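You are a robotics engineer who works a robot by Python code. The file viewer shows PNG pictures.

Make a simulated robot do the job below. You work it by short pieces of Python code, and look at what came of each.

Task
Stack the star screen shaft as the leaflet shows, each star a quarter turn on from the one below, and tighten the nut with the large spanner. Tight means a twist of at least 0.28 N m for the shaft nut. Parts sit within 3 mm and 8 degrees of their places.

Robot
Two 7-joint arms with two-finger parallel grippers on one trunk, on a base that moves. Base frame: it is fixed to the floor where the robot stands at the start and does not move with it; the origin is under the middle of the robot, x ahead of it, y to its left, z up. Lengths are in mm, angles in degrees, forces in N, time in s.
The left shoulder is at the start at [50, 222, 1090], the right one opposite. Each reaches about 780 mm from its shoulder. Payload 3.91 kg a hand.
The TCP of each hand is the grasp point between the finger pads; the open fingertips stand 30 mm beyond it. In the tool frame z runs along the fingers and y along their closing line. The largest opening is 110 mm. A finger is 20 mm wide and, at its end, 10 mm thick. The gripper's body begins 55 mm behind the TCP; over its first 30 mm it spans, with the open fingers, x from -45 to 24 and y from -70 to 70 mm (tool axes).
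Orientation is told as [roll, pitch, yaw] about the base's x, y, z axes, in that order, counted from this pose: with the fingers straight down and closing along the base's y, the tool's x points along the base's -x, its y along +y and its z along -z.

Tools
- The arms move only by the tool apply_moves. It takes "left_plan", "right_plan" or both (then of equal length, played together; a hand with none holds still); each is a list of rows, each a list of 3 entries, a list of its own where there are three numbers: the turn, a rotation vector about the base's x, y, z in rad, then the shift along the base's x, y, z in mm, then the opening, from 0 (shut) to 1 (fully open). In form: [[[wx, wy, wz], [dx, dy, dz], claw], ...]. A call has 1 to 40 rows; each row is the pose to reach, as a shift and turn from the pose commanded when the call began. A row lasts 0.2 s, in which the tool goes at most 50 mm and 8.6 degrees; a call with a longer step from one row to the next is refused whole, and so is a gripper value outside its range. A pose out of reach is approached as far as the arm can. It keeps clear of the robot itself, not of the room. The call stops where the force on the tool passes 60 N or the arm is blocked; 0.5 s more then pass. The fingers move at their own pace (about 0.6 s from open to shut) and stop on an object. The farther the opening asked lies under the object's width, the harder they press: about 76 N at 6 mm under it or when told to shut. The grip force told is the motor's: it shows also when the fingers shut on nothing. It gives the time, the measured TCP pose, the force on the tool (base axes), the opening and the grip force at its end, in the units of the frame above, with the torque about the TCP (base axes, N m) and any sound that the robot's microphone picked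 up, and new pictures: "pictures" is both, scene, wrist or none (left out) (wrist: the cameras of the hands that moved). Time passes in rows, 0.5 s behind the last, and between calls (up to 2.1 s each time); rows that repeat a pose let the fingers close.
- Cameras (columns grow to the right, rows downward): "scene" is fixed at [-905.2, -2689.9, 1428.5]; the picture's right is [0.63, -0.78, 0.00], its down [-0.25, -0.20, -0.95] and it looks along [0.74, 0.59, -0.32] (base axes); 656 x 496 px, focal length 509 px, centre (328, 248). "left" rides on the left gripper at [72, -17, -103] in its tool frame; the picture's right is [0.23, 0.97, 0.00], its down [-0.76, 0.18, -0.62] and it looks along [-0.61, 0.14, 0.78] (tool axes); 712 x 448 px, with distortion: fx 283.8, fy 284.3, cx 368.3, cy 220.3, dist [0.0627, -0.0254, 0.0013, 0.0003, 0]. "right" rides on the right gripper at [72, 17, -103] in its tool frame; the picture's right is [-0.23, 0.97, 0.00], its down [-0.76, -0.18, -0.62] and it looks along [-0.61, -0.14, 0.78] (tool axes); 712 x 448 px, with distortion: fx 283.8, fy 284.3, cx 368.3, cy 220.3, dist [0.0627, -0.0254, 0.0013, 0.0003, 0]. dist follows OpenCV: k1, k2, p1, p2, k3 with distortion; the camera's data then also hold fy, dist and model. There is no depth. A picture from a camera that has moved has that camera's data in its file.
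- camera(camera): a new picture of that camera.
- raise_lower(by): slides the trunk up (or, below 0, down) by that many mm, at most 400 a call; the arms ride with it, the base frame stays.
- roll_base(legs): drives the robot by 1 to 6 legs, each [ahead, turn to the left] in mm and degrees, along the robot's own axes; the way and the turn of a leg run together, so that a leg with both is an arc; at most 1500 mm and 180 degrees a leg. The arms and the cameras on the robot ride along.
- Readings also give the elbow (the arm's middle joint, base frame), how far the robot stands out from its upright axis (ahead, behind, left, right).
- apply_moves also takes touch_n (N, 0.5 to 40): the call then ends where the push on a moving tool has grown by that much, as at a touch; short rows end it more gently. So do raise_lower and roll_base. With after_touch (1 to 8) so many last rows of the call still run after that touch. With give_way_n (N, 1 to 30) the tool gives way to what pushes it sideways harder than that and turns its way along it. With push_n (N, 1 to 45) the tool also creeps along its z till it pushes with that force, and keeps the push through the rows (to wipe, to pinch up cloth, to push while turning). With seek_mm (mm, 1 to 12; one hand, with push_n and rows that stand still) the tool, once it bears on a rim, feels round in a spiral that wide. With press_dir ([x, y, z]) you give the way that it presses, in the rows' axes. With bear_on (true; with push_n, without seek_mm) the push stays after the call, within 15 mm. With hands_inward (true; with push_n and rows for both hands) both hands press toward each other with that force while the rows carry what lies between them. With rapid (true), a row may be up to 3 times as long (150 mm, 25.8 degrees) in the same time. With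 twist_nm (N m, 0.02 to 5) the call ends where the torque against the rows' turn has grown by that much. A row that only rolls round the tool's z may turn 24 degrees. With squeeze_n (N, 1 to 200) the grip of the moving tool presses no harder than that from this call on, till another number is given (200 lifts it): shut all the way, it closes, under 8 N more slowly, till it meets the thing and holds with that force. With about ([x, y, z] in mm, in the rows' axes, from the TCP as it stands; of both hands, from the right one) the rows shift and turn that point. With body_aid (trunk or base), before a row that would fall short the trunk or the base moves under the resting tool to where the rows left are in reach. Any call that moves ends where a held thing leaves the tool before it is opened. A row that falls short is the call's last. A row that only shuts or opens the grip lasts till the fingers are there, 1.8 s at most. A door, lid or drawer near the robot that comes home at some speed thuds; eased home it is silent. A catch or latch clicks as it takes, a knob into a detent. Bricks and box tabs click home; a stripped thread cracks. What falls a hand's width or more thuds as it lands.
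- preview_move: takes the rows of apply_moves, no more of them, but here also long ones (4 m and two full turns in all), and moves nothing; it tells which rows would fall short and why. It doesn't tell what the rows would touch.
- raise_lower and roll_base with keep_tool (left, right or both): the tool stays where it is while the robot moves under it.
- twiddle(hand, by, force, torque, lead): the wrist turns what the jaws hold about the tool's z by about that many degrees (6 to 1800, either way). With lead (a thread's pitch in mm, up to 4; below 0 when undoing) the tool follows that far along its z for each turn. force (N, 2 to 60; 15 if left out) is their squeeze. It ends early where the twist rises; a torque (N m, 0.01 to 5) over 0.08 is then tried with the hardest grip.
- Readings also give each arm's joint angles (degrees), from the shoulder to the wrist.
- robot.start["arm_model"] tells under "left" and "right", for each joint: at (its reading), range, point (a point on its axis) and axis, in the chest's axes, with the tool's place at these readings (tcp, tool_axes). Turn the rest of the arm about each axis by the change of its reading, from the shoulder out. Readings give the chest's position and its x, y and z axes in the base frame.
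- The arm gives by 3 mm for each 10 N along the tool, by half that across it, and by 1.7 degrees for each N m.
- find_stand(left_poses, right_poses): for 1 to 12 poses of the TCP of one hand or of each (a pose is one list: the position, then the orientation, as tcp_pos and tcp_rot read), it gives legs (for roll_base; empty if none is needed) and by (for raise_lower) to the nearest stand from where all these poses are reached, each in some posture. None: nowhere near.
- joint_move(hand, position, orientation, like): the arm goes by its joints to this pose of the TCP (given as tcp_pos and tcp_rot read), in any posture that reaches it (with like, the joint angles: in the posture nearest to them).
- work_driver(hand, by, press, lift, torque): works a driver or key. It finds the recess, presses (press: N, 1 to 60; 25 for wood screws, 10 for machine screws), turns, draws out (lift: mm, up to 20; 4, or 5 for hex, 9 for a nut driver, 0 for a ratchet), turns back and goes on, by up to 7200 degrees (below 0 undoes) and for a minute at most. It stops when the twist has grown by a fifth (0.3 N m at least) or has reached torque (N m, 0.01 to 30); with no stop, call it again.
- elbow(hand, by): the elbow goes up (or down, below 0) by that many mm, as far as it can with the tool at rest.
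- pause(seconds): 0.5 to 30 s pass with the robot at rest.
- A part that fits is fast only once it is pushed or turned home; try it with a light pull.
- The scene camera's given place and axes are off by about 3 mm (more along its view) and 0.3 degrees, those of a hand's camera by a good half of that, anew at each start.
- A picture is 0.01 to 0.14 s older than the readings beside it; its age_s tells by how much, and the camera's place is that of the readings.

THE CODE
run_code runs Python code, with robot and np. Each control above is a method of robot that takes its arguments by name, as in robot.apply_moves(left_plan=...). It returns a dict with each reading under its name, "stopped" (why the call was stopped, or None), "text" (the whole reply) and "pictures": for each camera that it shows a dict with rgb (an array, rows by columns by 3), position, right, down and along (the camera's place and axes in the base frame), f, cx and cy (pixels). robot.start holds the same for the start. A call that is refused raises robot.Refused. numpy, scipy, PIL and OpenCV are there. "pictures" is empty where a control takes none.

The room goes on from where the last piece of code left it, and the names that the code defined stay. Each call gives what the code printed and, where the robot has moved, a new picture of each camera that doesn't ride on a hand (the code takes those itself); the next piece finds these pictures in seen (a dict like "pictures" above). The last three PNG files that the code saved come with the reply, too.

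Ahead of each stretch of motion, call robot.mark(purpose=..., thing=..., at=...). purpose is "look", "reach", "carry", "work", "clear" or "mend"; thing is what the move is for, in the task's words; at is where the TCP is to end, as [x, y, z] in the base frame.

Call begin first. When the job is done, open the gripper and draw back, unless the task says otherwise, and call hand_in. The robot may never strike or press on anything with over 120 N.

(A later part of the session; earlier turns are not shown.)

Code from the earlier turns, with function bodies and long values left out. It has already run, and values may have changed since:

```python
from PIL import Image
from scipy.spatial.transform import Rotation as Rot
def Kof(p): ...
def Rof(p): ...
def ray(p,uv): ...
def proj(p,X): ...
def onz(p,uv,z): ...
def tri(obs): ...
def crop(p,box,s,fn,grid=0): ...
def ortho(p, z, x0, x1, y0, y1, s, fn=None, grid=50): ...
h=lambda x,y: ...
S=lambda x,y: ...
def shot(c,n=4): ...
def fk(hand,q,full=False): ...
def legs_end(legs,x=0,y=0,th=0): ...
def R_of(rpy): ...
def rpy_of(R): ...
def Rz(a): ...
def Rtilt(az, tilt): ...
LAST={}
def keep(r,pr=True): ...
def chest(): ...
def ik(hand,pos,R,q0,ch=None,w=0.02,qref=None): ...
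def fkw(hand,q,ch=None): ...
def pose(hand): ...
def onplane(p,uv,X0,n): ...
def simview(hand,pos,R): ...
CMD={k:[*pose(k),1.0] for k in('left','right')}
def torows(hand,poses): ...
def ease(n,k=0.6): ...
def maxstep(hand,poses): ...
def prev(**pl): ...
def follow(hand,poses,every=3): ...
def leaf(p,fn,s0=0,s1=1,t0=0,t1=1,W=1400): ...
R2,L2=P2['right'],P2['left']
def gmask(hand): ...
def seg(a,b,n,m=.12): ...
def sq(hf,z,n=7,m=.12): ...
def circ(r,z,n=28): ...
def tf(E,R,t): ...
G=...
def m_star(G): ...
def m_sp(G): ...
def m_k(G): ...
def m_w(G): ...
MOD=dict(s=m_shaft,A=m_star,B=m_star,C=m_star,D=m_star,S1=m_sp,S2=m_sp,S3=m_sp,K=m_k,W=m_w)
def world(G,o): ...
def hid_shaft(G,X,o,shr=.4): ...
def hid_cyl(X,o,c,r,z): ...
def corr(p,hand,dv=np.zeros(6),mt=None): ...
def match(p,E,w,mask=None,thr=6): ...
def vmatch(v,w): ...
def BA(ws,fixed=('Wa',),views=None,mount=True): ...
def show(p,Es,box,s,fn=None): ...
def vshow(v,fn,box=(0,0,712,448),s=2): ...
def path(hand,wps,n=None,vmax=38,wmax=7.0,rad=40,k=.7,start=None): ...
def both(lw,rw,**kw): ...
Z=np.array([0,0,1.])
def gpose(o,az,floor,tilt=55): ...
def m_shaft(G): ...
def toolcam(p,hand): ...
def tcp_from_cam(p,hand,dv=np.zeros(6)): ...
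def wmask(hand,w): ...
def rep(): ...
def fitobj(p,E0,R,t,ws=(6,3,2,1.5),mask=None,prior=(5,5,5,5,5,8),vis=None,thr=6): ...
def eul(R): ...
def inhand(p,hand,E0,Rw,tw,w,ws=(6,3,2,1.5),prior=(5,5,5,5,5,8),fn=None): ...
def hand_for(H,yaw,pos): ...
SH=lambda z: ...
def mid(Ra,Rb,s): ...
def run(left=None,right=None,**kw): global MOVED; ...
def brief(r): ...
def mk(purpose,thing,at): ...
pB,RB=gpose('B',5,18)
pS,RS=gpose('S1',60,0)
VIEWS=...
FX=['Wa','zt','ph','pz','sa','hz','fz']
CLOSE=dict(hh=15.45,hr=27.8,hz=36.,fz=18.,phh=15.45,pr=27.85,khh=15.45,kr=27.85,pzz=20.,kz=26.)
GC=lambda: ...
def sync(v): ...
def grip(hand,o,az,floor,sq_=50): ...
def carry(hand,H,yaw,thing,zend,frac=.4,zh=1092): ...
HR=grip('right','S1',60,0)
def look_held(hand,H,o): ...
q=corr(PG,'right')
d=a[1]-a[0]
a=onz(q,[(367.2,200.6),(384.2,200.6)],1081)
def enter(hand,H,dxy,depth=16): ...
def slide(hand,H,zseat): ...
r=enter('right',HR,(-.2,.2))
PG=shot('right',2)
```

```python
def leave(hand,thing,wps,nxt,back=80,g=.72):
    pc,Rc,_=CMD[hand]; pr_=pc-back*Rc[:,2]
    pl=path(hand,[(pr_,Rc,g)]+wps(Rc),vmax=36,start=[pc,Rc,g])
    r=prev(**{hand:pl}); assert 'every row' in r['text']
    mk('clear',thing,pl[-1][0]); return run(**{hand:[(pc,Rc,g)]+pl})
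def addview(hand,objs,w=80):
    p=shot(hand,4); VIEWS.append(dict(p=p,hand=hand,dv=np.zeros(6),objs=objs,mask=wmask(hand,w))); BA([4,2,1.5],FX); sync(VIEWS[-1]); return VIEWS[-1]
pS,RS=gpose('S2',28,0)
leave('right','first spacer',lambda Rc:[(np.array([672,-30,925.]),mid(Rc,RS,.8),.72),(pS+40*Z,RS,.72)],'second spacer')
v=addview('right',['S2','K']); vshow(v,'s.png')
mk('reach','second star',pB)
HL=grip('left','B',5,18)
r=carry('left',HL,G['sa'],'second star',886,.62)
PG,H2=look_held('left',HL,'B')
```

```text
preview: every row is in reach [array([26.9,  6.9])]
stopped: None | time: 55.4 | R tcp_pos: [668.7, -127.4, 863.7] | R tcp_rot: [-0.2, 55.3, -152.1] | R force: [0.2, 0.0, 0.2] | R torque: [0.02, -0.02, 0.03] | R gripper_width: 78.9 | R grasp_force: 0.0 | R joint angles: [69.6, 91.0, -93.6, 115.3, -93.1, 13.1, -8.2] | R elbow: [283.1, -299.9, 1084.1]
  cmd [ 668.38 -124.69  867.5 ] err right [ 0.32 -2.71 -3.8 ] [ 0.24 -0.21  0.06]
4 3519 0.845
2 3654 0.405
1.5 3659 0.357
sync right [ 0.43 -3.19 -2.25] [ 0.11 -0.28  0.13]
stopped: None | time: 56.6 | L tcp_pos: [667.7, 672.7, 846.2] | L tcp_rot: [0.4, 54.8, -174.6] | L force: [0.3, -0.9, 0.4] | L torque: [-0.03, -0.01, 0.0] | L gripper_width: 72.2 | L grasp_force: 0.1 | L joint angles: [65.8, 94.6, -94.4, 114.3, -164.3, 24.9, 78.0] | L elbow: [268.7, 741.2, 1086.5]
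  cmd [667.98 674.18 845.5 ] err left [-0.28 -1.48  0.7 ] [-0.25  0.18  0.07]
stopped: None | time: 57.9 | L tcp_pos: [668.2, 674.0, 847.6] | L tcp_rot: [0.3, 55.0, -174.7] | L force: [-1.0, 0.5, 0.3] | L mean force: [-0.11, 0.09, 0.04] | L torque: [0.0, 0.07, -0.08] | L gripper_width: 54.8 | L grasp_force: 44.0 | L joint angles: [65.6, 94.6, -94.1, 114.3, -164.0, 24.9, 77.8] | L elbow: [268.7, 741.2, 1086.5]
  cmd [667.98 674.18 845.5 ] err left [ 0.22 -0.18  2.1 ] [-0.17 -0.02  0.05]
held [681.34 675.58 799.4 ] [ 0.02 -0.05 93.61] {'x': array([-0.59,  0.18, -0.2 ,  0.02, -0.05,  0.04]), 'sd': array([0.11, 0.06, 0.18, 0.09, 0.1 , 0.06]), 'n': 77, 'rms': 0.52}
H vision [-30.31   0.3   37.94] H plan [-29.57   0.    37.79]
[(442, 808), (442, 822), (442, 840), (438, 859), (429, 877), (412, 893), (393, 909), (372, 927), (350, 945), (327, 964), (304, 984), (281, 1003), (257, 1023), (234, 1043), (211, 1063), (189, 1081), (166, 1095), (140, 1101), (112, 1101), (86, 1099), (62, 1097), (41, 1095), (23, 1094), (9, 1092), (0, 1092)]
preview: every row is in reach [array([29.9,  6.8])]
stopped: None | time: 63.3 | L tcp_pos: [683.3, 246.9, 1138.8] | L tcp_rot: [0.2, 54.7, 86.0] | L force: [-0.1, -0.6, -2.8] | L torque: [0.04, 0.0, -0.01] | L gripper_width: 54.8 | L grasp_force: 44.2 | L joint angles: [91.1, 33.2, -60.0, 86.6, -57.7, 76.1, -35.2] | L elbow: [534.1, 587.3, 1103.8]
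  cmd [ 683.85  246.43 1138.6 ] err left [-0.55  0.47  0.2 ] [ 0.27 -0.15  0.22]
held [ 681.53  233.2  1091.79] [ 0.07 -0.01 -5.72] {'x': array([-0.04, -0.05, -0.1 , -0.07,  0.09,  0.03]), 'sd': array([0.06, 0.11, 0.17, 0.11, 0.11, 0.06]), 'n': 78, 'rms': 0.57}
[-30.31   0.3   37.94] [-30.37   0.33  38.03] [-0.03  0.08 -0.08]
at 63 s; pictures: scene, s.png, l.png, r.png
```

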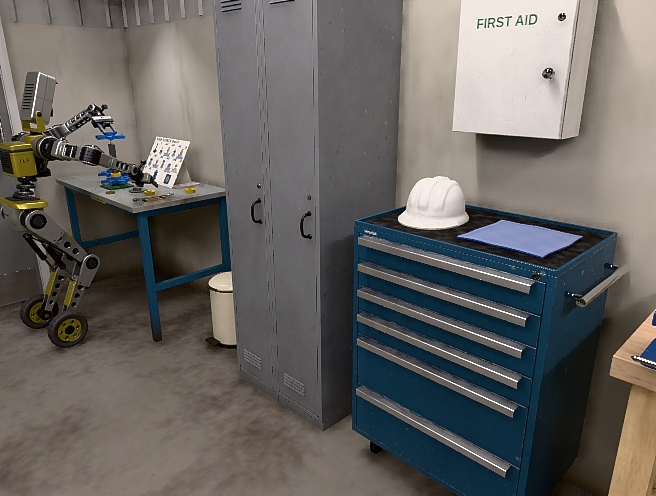

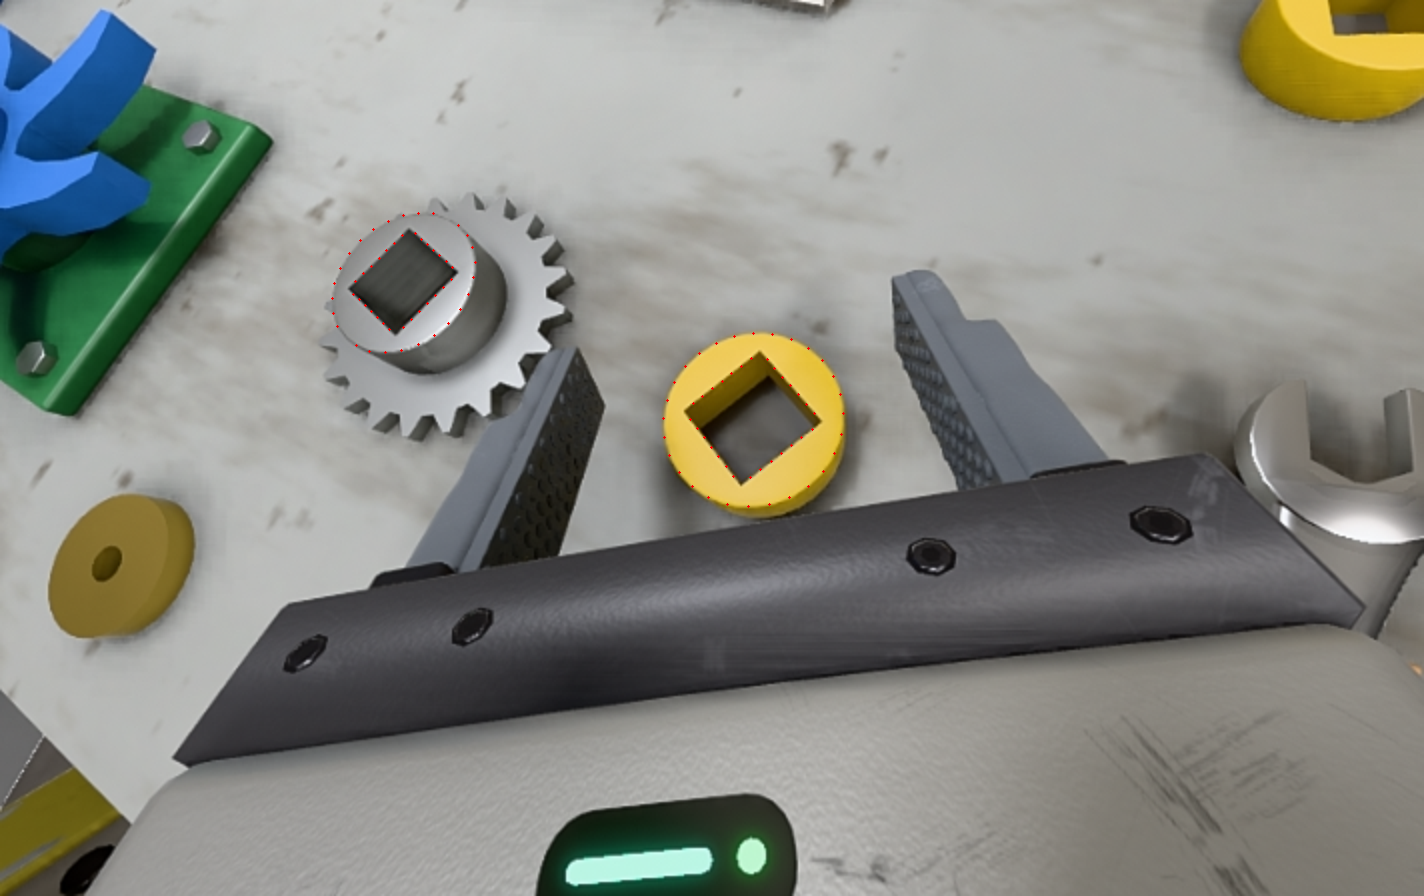

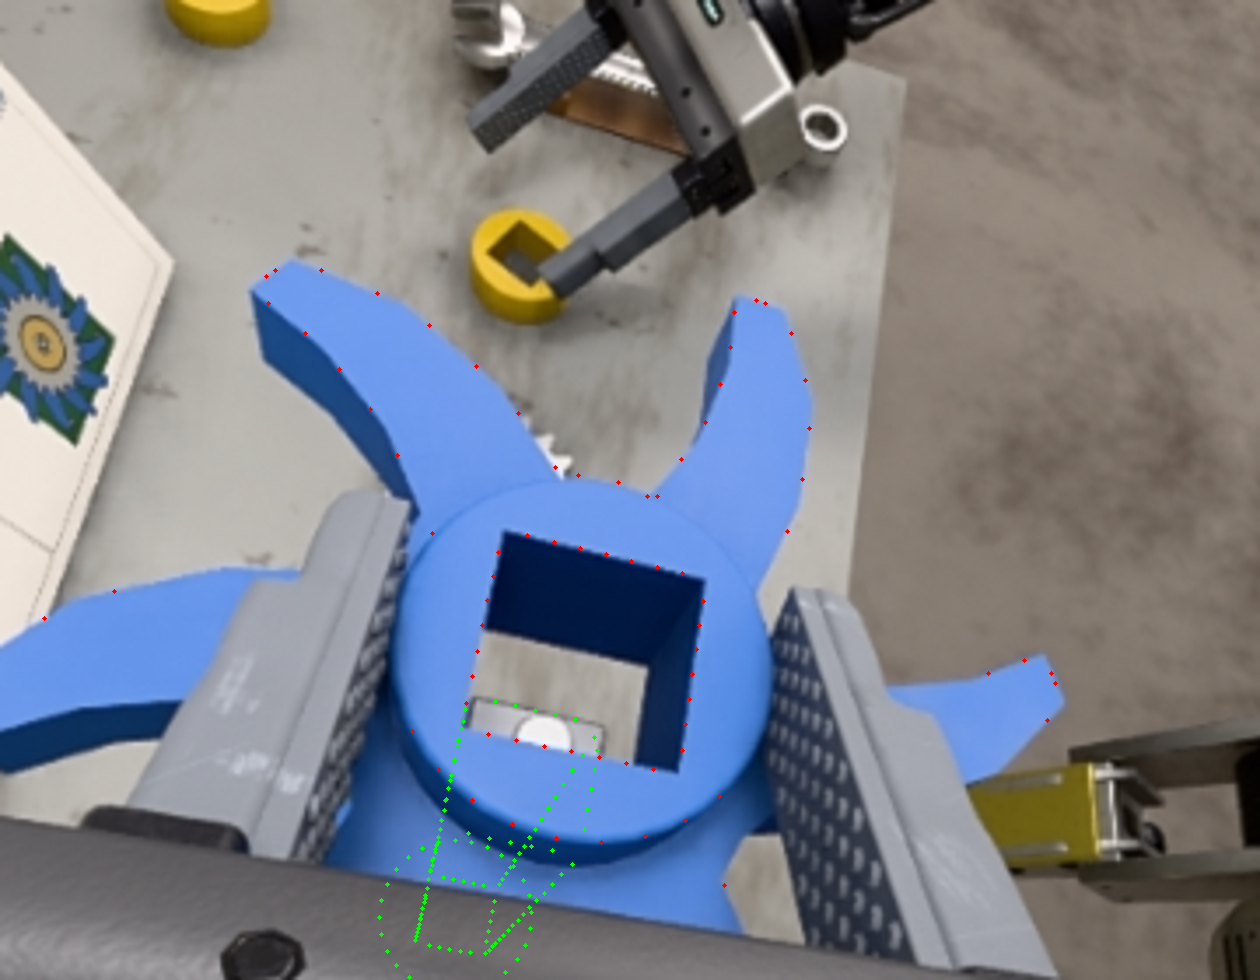

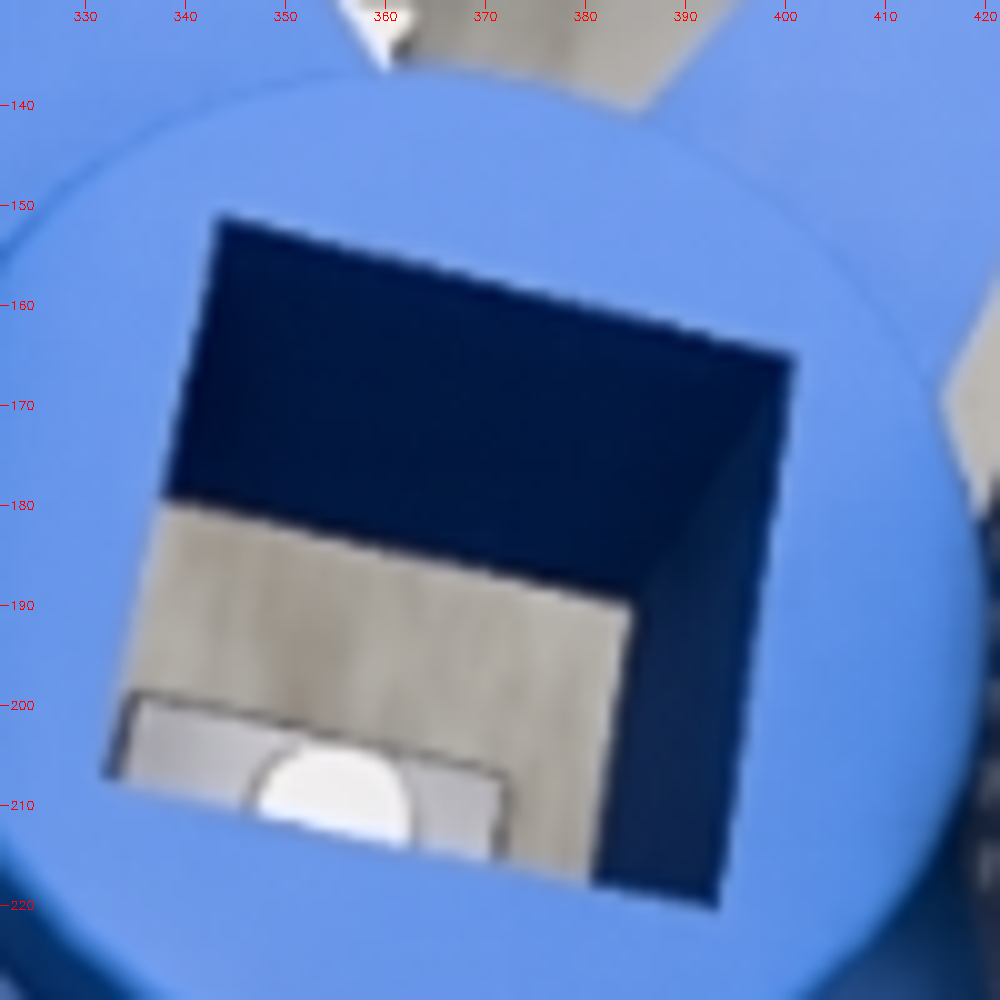

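```python
def off2(hand,PG,H,sc,hc):
    q=corr(PG,hand); T,R=tcp_from_cam(PG,hand); zc=(T+R@H[1])[2]
    zb=np.mean([zc,(pose(hand)[0]+R@H[1])[2],(CMD[hand][0]+R@H[1])[2]])
    out=[]
    for c,z,hw in((sc,1057.6+zc-zb,14.8),(hc,zc,15.6)):
        a=onz(q,c,z); d=a[0]-a[1]; L=np.linalg.norm(d); nn=np.cross(Z,d/L); out.append(a.mean(0)+nn*hw); print(round(L,1),round(np.degrees(np.arctan2(d[1],d[0])),2),out[-1])
    return (out[0]-out[1])[:2]
d=off2('left',PG,H2,[(334.2,198.1),(372.8,206.6)],[(337.3,179.3),(384.9,189.8)]); print(d)
assert np.linalg.norm(d)<1.5
r=enter('left',HL,d*.8)
if not r['stopped']: slide('left',HL,886)
PG=shot('left',2); crop(PG,(0,0,712,448),1.5,'l.png')
```

```text
29.6 -5.76 [ 681.44  232.67 1057.48]
31.0 -5.2 [ 681.27  233.23 1091.79]
[ 0.17 -0.56]
stopped: stopped in row 9 (left hand): the force on the tool changed by as much as was asked; the commanded pose now lies on the row's line, as far along as the tool got | time: 65.9 | L tcp_pos: [684.0, 245.8, 1101.2] | L tcp_rot: [0.4, 54.8, 86.1] | L force: [-0.8, 1.9, -0.1] | L torque: [0.1, 0.03, -0.04] | L gripper_width: 54.8 | L grasp_force: 43.5 | L joint angles: [86.6, 34.8, -60.8, 89.9, -59.5, 73.2, -36.9] | L elbow: [526.3, 599.2, 1083.6]
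  cmd [ 683.98  245.98 1101.2 ] err left [ 0.02 -0.18  0.  ] [ 0.17 -0.03  0.16]
at 66 s; pictures: scene, l.png
```

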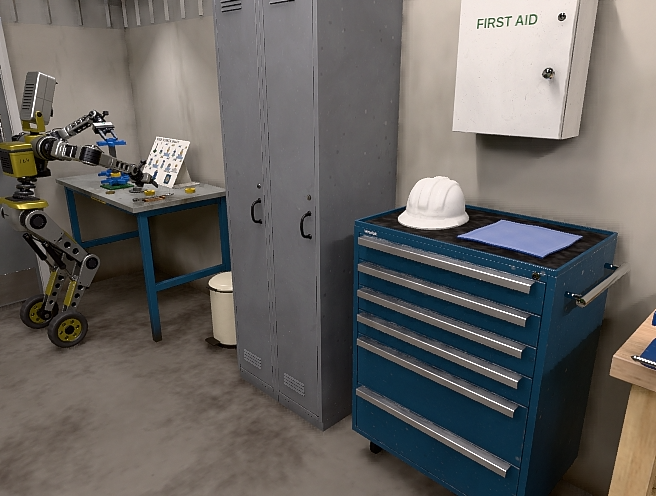

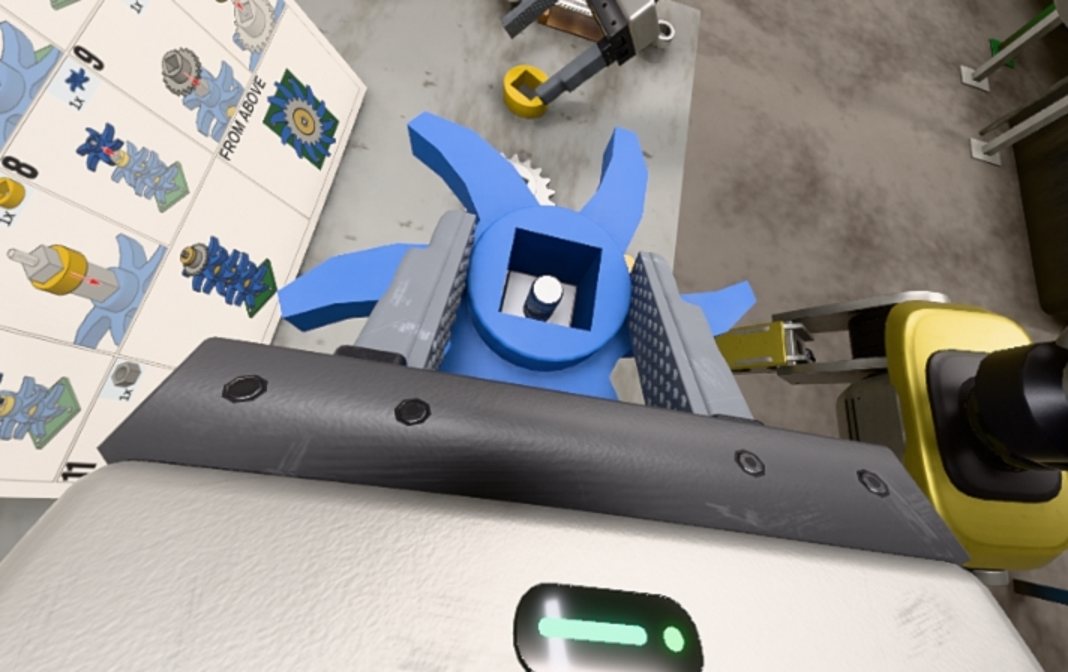

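```python
PG,H2=look_held('left',HL,'B')
```

```text
held [ 681.21  232.53 1055.81] [ 0.03  0.01 -5.64] {'x': array([-0.02, -0.03, -0.1 , -0.02,  0.  ,  0.03]), 'sd': array([0.06, 0.11, 0.17, 0.11, 0.12, 0.06]), 'n': 77, 'rms': 0.66}
[-30.31   0.3   37.94] [-30.38   0.32  38.02] [ 0.02  0.02 -0.02]
at 66 s; pictures: l.png, r.png
```

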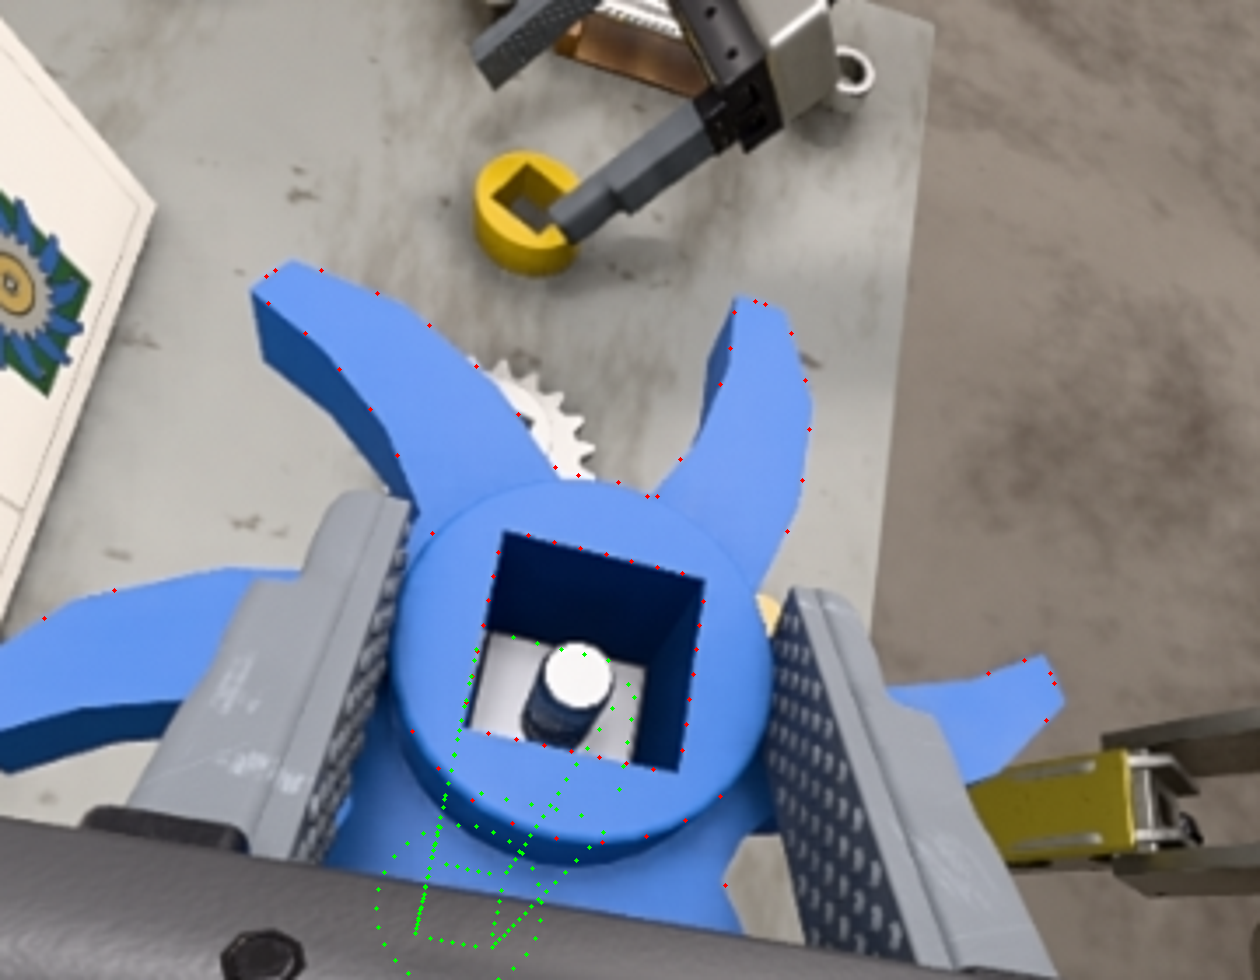

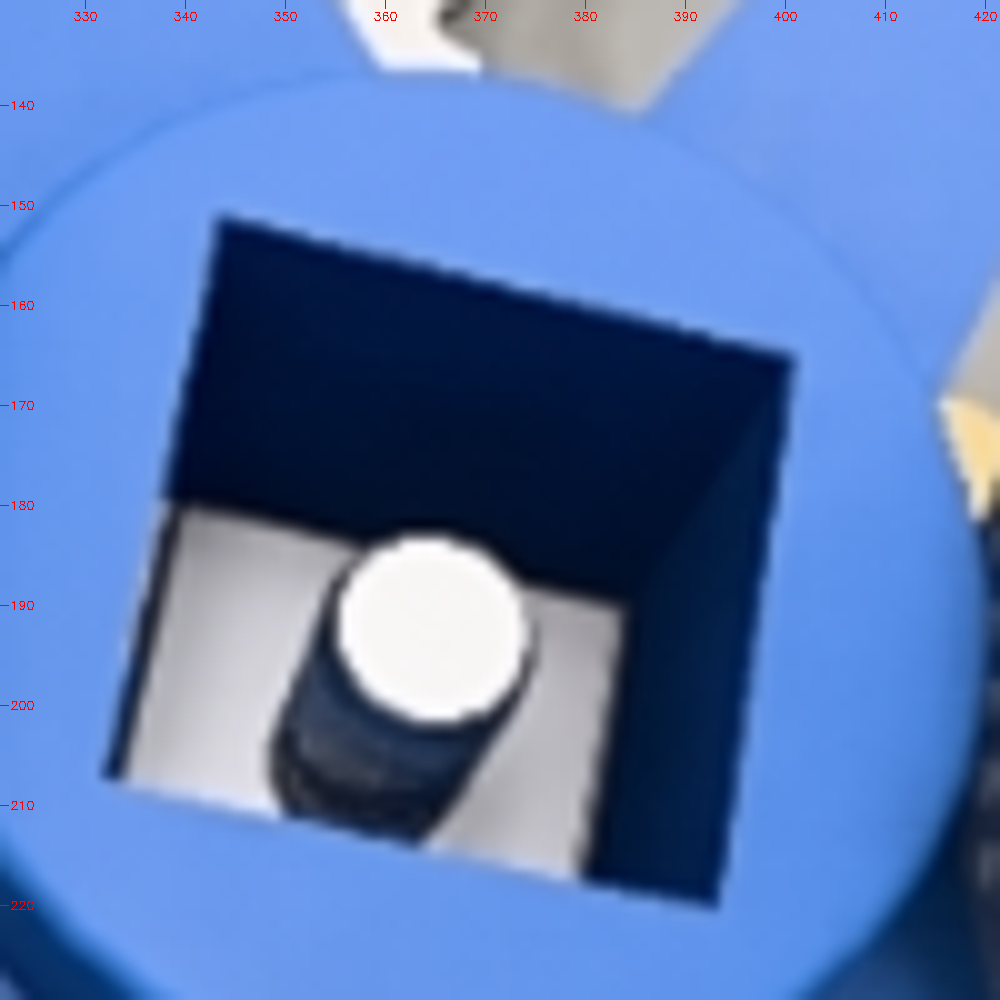

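```python
p,R,_=CMD['left']; pc=p+np.array([-.3,1.0,0])
r=run(left=[(pc-d*Z,R,0) for d in (1,5,10,15,20)],touch_n=12)
if not r['stopped']: slide('left',HL,886)
PG=shot('left',2); crop(PG,(0,0,712,448),1.5,'l.png')
```

```text
stopped: None | time: 67.3 | L tcp_pos: [684.3, 247.5, 1082.2] | L tcp_rot: [0.4, 55.0, 86.1] | L force: [-1.2, -0.1, -1.8] | L torque: [0.03, 0.04, -0.05] | L gripper_width: 54.8 | L grasp_force: 44.0 | L joint angles: [83.9, 35.8, -61.3, 91.5, -60.5, 71.5, -38.2] | L elbow: [527.3, 599.3, 1072.8]
  cmd [ 683.68  246.98 1081.2 ] err left [0.62 0.52 1.  ] [-0.03 -0.01  0.16]
stopped: None | time: 69.5 | L tcp_pos: [683.0, 246.6, 939.9] | L tcp_rot: [0.4, 54.9, 86.1] | L force: [0.1, -0.2, -2.1] | L torque: [0.03, 0.01, -0.03] | L gripper_width: 54.8 | L grasp_force: 43.8 | L joint angles: [67.3, 38.4, -65.7, 94.7, -67.4, 61.3, -49.8] | L elbow: [501.9, 610.9, 1001.8]
  cmd [683.68 246.98 938.6 ] err left [-0.68 -0.38  1.3 ] [ 0.07 -0.02  0.16]
stopped: stopped in row 6 (left hand): the force on the tool changed by as much as was asked; the commanded pose now lies on the row's line, as far along as the tool got | time: 71.2 | L tcp_pos: [684.6, 246.9, 933.5] | L tcp_rot: [0.2, 54.9, 86.1] | L force: [-0.4, 0.3, 0.1] | L torque: [0.0, 0.0, 0.01] | L gripper_width: 54.8 | L grasp_force: 44.3 | L joint angles: [66.6, 38.3, -65.7, 94.5, -67.7, 61.0, -50.4] | L elbow: [499.3, 609.3, 995.3]
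  cmd [683.68 246.98 933.5 ] err left [ 0.92 -0.08  0.  ] [ 0.07 -0.13  0.32]
seat [683.06 233.31 886.9 ] want 886
at 71 s; pictures: scene, l.png
```

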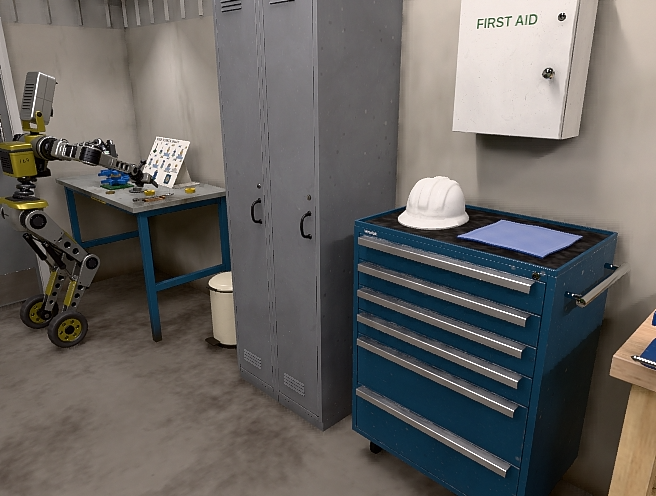

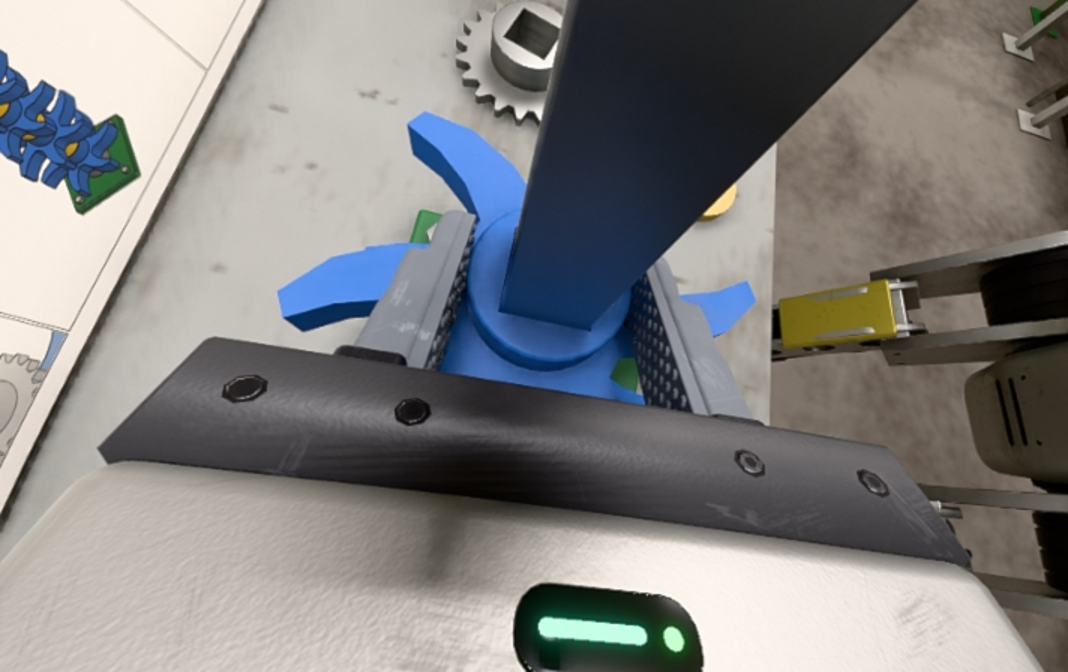

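```python
pC,RC=gpose('C',-12,18)
leave('left','second star',lambda Rc:[(np.array([800,440,950.]),mid(Rc,RC,.75),.72),(pC+40*Z,RC,.72)],'third star')
v=addview('left',['C','D']); vshow(v,'s.png'); VC=v
mk('reach','second spacer',pS)
HR=grip('right','S2',28,0)
r=carry('right',HR,G['sa']+90,'second spacer',922,.65)
PG,H2=look_held('right',HR,'S2')
```

```text
preview: every row is in reach [array([22.3,  7. ])]
stopped: None | time: 75.9 | L tcp_pos: [866.8, 466.5, 886.0] | L tcp_rot: [0.3, 55.1, 168.4] | L force: [-0.1, 0.1, 0.1] | L torque: [0.03, -0.01, 0.0] | L gripper_width: 79.1 | L grasp_force: 0.0 | L joint angles: [63.2, 47.6, -67.8, 86.2, -136.9, 41.5, 36.7] | L elbow: [468.1, 648.8, 1000.4]
  cmd [866.16 466.7  885.5 ] err left [ 0.64 -0.2   0.5 ] [-0.19 -0.06  0.15]
4 3647 0.839
2 3783 0.405
1.5 3784 0.357
sync left [ 0.37 -0.76 -0.91] [-0.18 -0.    0.13]
stopped: None | time: 77.3 | R tcp_pos: [666.6, -124.6, 827.6] | R tcp_rot: [-0.2, 55.3, -152.1] | R force: [0.7, 0.1, -0.4] | R torque: [0.01, -0.01, 0.0] | R gripper_width: 72.9 | R grasp_force: 0.0 | R joint angles: [61.0, 87.9, -91.6, 112.5, -101.4, 7.1, -2.4] | R elbow: [295.7, -299.2, 1071.3]
  cmd [ 668.15 -125.01  827.5 ] err right [-1.55  0.41  0.1 ] [ 0.24 -0.21  0.06]
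stopped: None | time: 78.6 | R tcp_pos: [666.7, -124.7, 827.9] | R tcp_rot: [-0.1, 54.9, -152.0] | R force: [0.6, 0.0, 0.4] | R mean force: [0.19, 0.07, -0.05] | R torque: [0.02, -0.03, -0.05] | R gripper_width: 54.1 | R grasp_force: 45.0 | R joint angles: [61.1, 87.8, -91.4, 112.6, -102.0, 7.8, -1.7] | R elbow: [295.7, -299.2, 1071.3]
  cmd [ 668.15 -125.01  827.5 ] err right [-1.45  0.31  0.4 ] [0.   0.12 0.08]
held [ 681.36 -118.02  799.21] [-0.03  0.05 57.21] {'x': array([ 0.84,  0.42, -0.39, -0.03,  0.05,  0.19]), 'sd': array([0.12, 0.11, 0.23, 0.18, 0.19, 0.29]), 'n': 47, 'rms': 0.42}
H vision [-15.21  -0.6   28.61] H plan [-14.82   0.    27.47]
[(350, 809), (350, 824), (349, 843), (344, 865), (331, 887), (311, 908), (289, 931), (266, 955), (242, 980), (217, 1006), (193, 1031), (169, 1056), (145, 1079), (120, 1094), (94, 1100), (68, 1099), (45, 1097), (25, 1094), (10, 1093), (0, 1092)]
preview: every row is in reach [array([34.9,  2.5])]
stopped: None | time: 83.1 | R tcp_pos: [674.0, 221.8, 1122.2] | R tcp_rot: [0.1, 55.3, -125.1] | R force: [-0.3, 1.1, -0.9] | R torque: [-0.04, -0.03, -0.01] | R gripper_width: 54.1 | R grasp_force: 44.8 | R joint angles: [98.7, 37.1, -71.1, 113.0, -97.3, 58.7, 27.6] | R elbow: [515.7, -168.3, 1134.0]
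  cmd [ 674.25  220.37 1120.86] err right [-0.25  1.43  1.34] [ 0.18 -0.21 -0.18]
held [ 681.73  234.56 1094.29] [ 0.14 -0.37 83.91] {'x': array([ 0.01, -0.05,  0.13,  0.03, -0.15, -0.05]), 'sd': array([0.13, 0.16, 0.21, 0.3 , 0.35, 0.31]), 'n': 47, 'rms': 0.42}
[-15.21  -0.6   28.61] [-15.12  -0.56  28.5 ] [-0.1   0.11 -0.06]
at 83 s; pictures: scene, s.png, l.png, r.png
```

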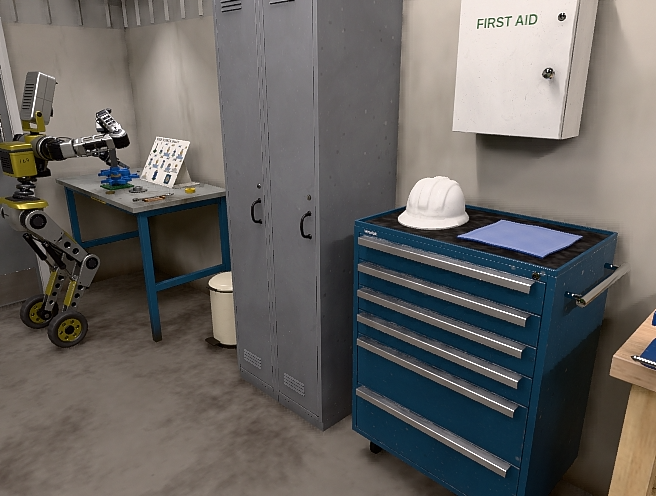

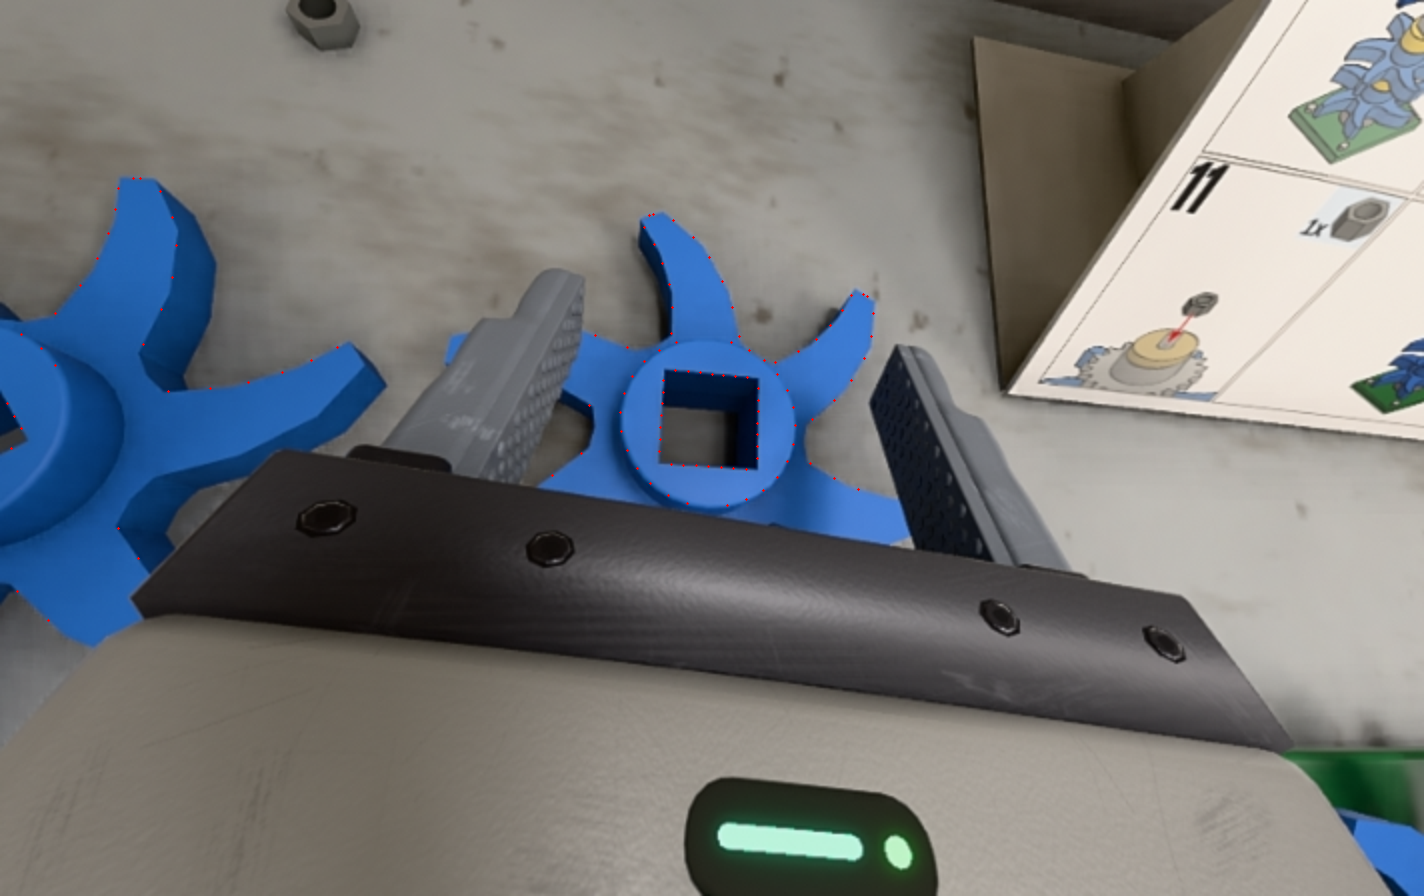

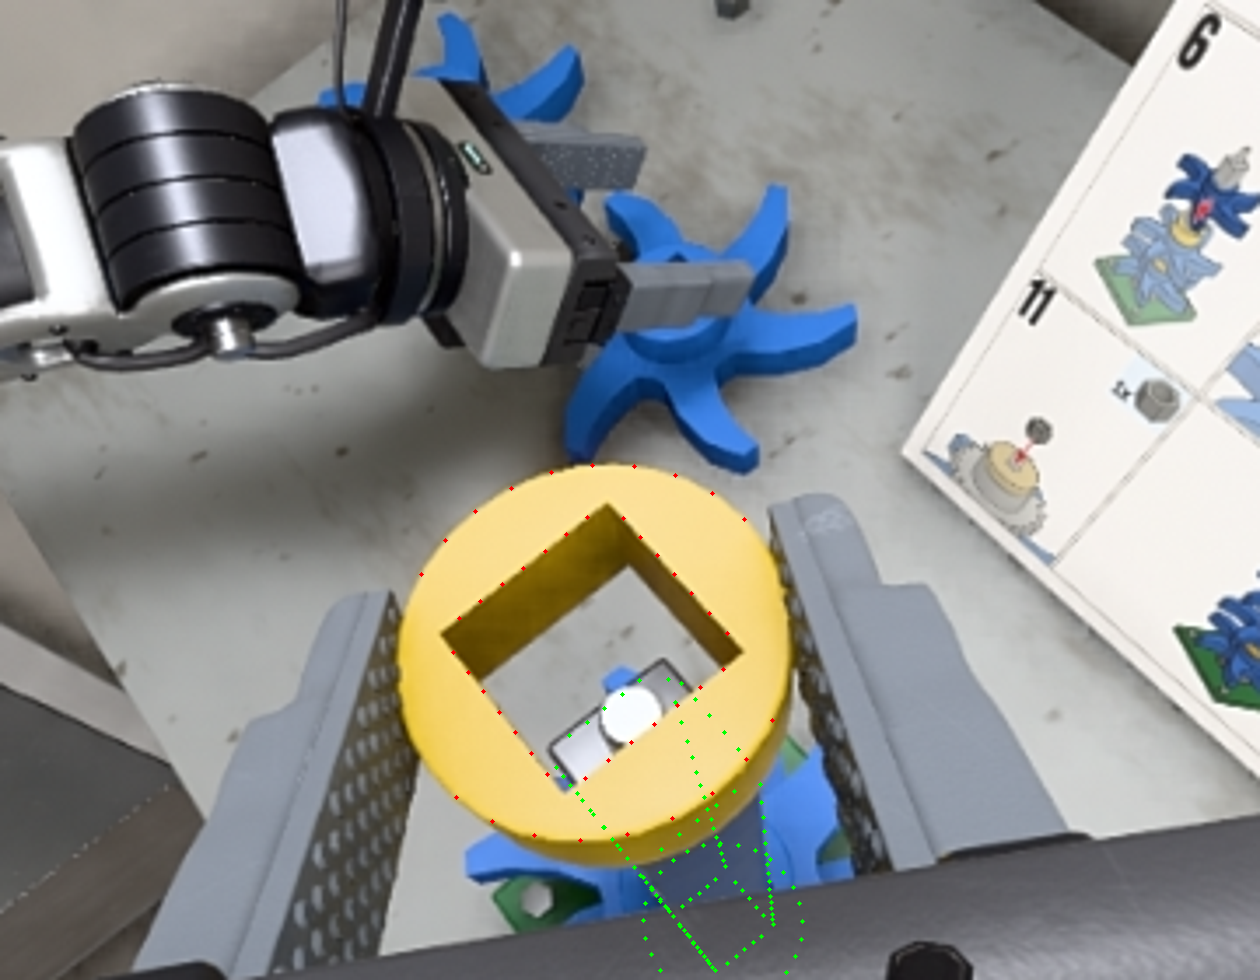

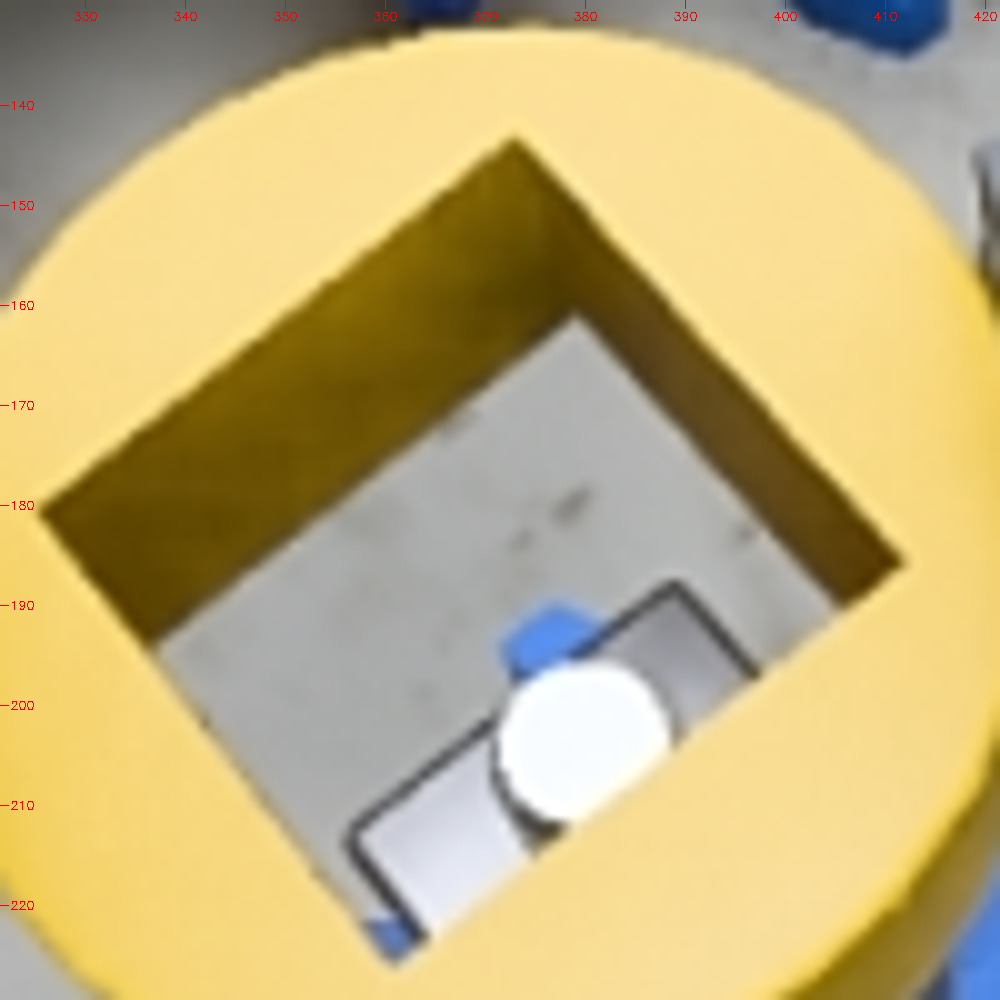

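```python
PS2=PG
def off3(hand,PG,H,sc,hcs,stud=None):
    q=corr(PG,hand); T,R=tcp_from_cam(PG,hand); c=T+R@H[1]; zc=c[2]
    zb=np.mean([zc,(pose(hand)[0]+R@H[1])[2],(CMD[hand][0]+R@H[1])[2]]); Rs=Rz(G['sa'])
    def cen(uv,z,hw):
        a=onz(q,uv,z); s=np.sign(Rs.T@(a-c))*[1,1,0]; return (a-Rs@s*hw)[:2]
    S=[cen(u,1058.8+zc-zb,14.8) for u in sc]+([onz(q,stud,1083+zc-zb)[:2]] if stud else [])
    Hh=[cen(u,zc,15.6) for u in hcs]+[c[:2]]
    print('shaft',np.array(S),'hole',np.array(Hh))
    if len(sc)==2: a=onz(q,sc,1058);d=a[0]-a[1];print('yaw',np.degrees(np.arctan2(d[1],d[0]))%90-90,eul(R@H[0])[2]%90-90)
    return np.mean(S,0)-np.mean(Hh,0)
d=off3('right',PG,H2,[(355.6,213.2),(389.2,187.2)],[(379.2,160.8)],(379.7,203.8)); print(d)
assert np.linalg.norm(d)<2
r=enter('right',HR,d)
if not r['stopped']: slide('right',HR,922)
PG=shot('right',2); crop(PG,(0,0,712,448),1.5,'r.png')
```

```text
shaft [[683.17 232.9 ]
 [682.59 232.69]
 [682.76 233.29]] hole [[681.88 234.7 ]
 [681.73 234.56]]
yaw -6.422356606989126 -6.089024847555947
[ 1.04 -1.67]
stopped: None | time: 85.7 | R tcp_pos: [674.3, 220.6, 1072.7] | R tcp_rot: [-0.5, 55.1, -125.7] | R force: [0.6, 3.8, -0.7] | R torque: [0.11, -0.01, -0.04] | R gripper_width: 54.1 | R grasp_force: 45.0 | R joint angles: [93.4, 39.3, -74.9, 116.8, -104.0, 53.9, 29.5] | R elbow: [512.8, -175.4, 1105.6]
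  cmd [ 675.29  218.7  1071.86] err right [-0.99  1.9   0.84] [ 0.21  0.18 -0.29]
stopped: None | time: 87.5 | R tcp_pos: [674.7, 221.3, 957.1] | R tcp_rot: [-0.3, 55.0, -125.5] | R force: [-0.6, -0.9, 0.1] | R torque: [0.0, -0.03, 0.01] | R gripper_width: 54.1 | R grasp_force: 44.6 | R joint angles: [79.8, 40.9, -82.8, 119.6, -123.4, 44.7, 33.7] | R elbow: [503.2, -182.9, 1044.3]
  cmd [675.29 219.76 956.86] err right [-0.59  1.54  0.24] [ 0.07  0.15 -0.26]
stopped: stopped in row 6 (right hand): the force on the tool changed by as much as was asked; the commanded pose now lies on the row's line, as far along as the tool got | time: 89.3 | R tcp_pos: [675.9, 220.4, 949.0] | R tcp_rot: [-0.2, 55.0, -125.4] | R force: [0.2, 0.0, 0.6] | R torque: [0.0, -0.01, 0.03] | R gripper_width: 54.1 | R grasp_force: 44.5 | R joint angles: [78.7, 40.8, -83.0, 119.5, -124.6, 44.3, 33.7] | R elbow: [501.7, -183.5, 1039.4]
  cmd [675.29 219.76 949.01] err right [ 0.61  0.64 -0.01] [ 0.03  0.1  -0.24]
seat [683.85 232.81 920.14] want 922
at 89 s; pictures: scene, r.png
```

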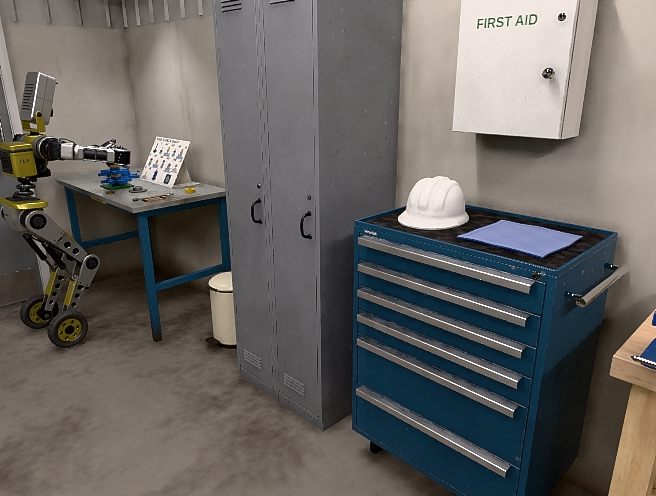

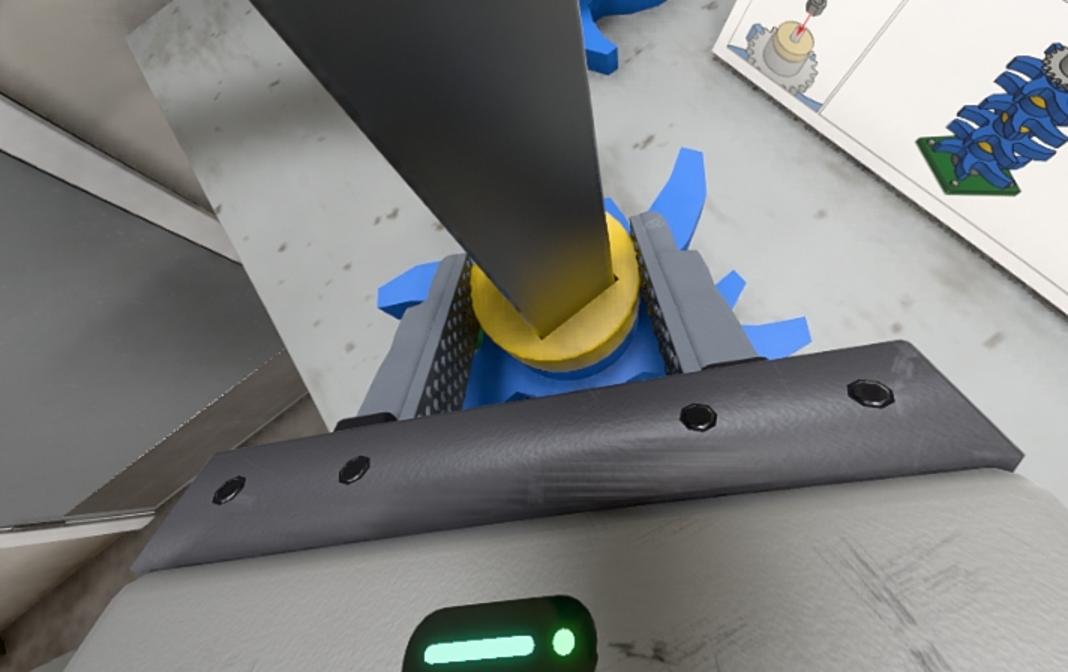

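```python
v=[v for v in VIEWS if v['objs']==['S2','K']][0]; q=corr(v['p'],'right',v['dv'])
a=ortho(q,819.6,810,910,-290,-190,6,None,10); b=ortho(corr(L2,'left',VIEWS[4]['dv']),819.6,810,910,-290,-190,6,None,10)
Image.fromarray(np.hstack([a,b])).save('s.png')
a=ortho(corr(VC['p'],'left',VC['dv']),799.6,1020,1100,570,650,6,None,10);b=ortho(corr(PS2,'right'),799.6,1020,1100,570,650,6,None,10);c=ortho(corr(R2,'right',VIEWS[5]['dv']),799.6,1020,1100,570,650,6,None,10)
Image.fromarray(np.hstack([a,b,c])).save('l.png')
```

```text
at 89 s; pictures: s.png, l.png
```

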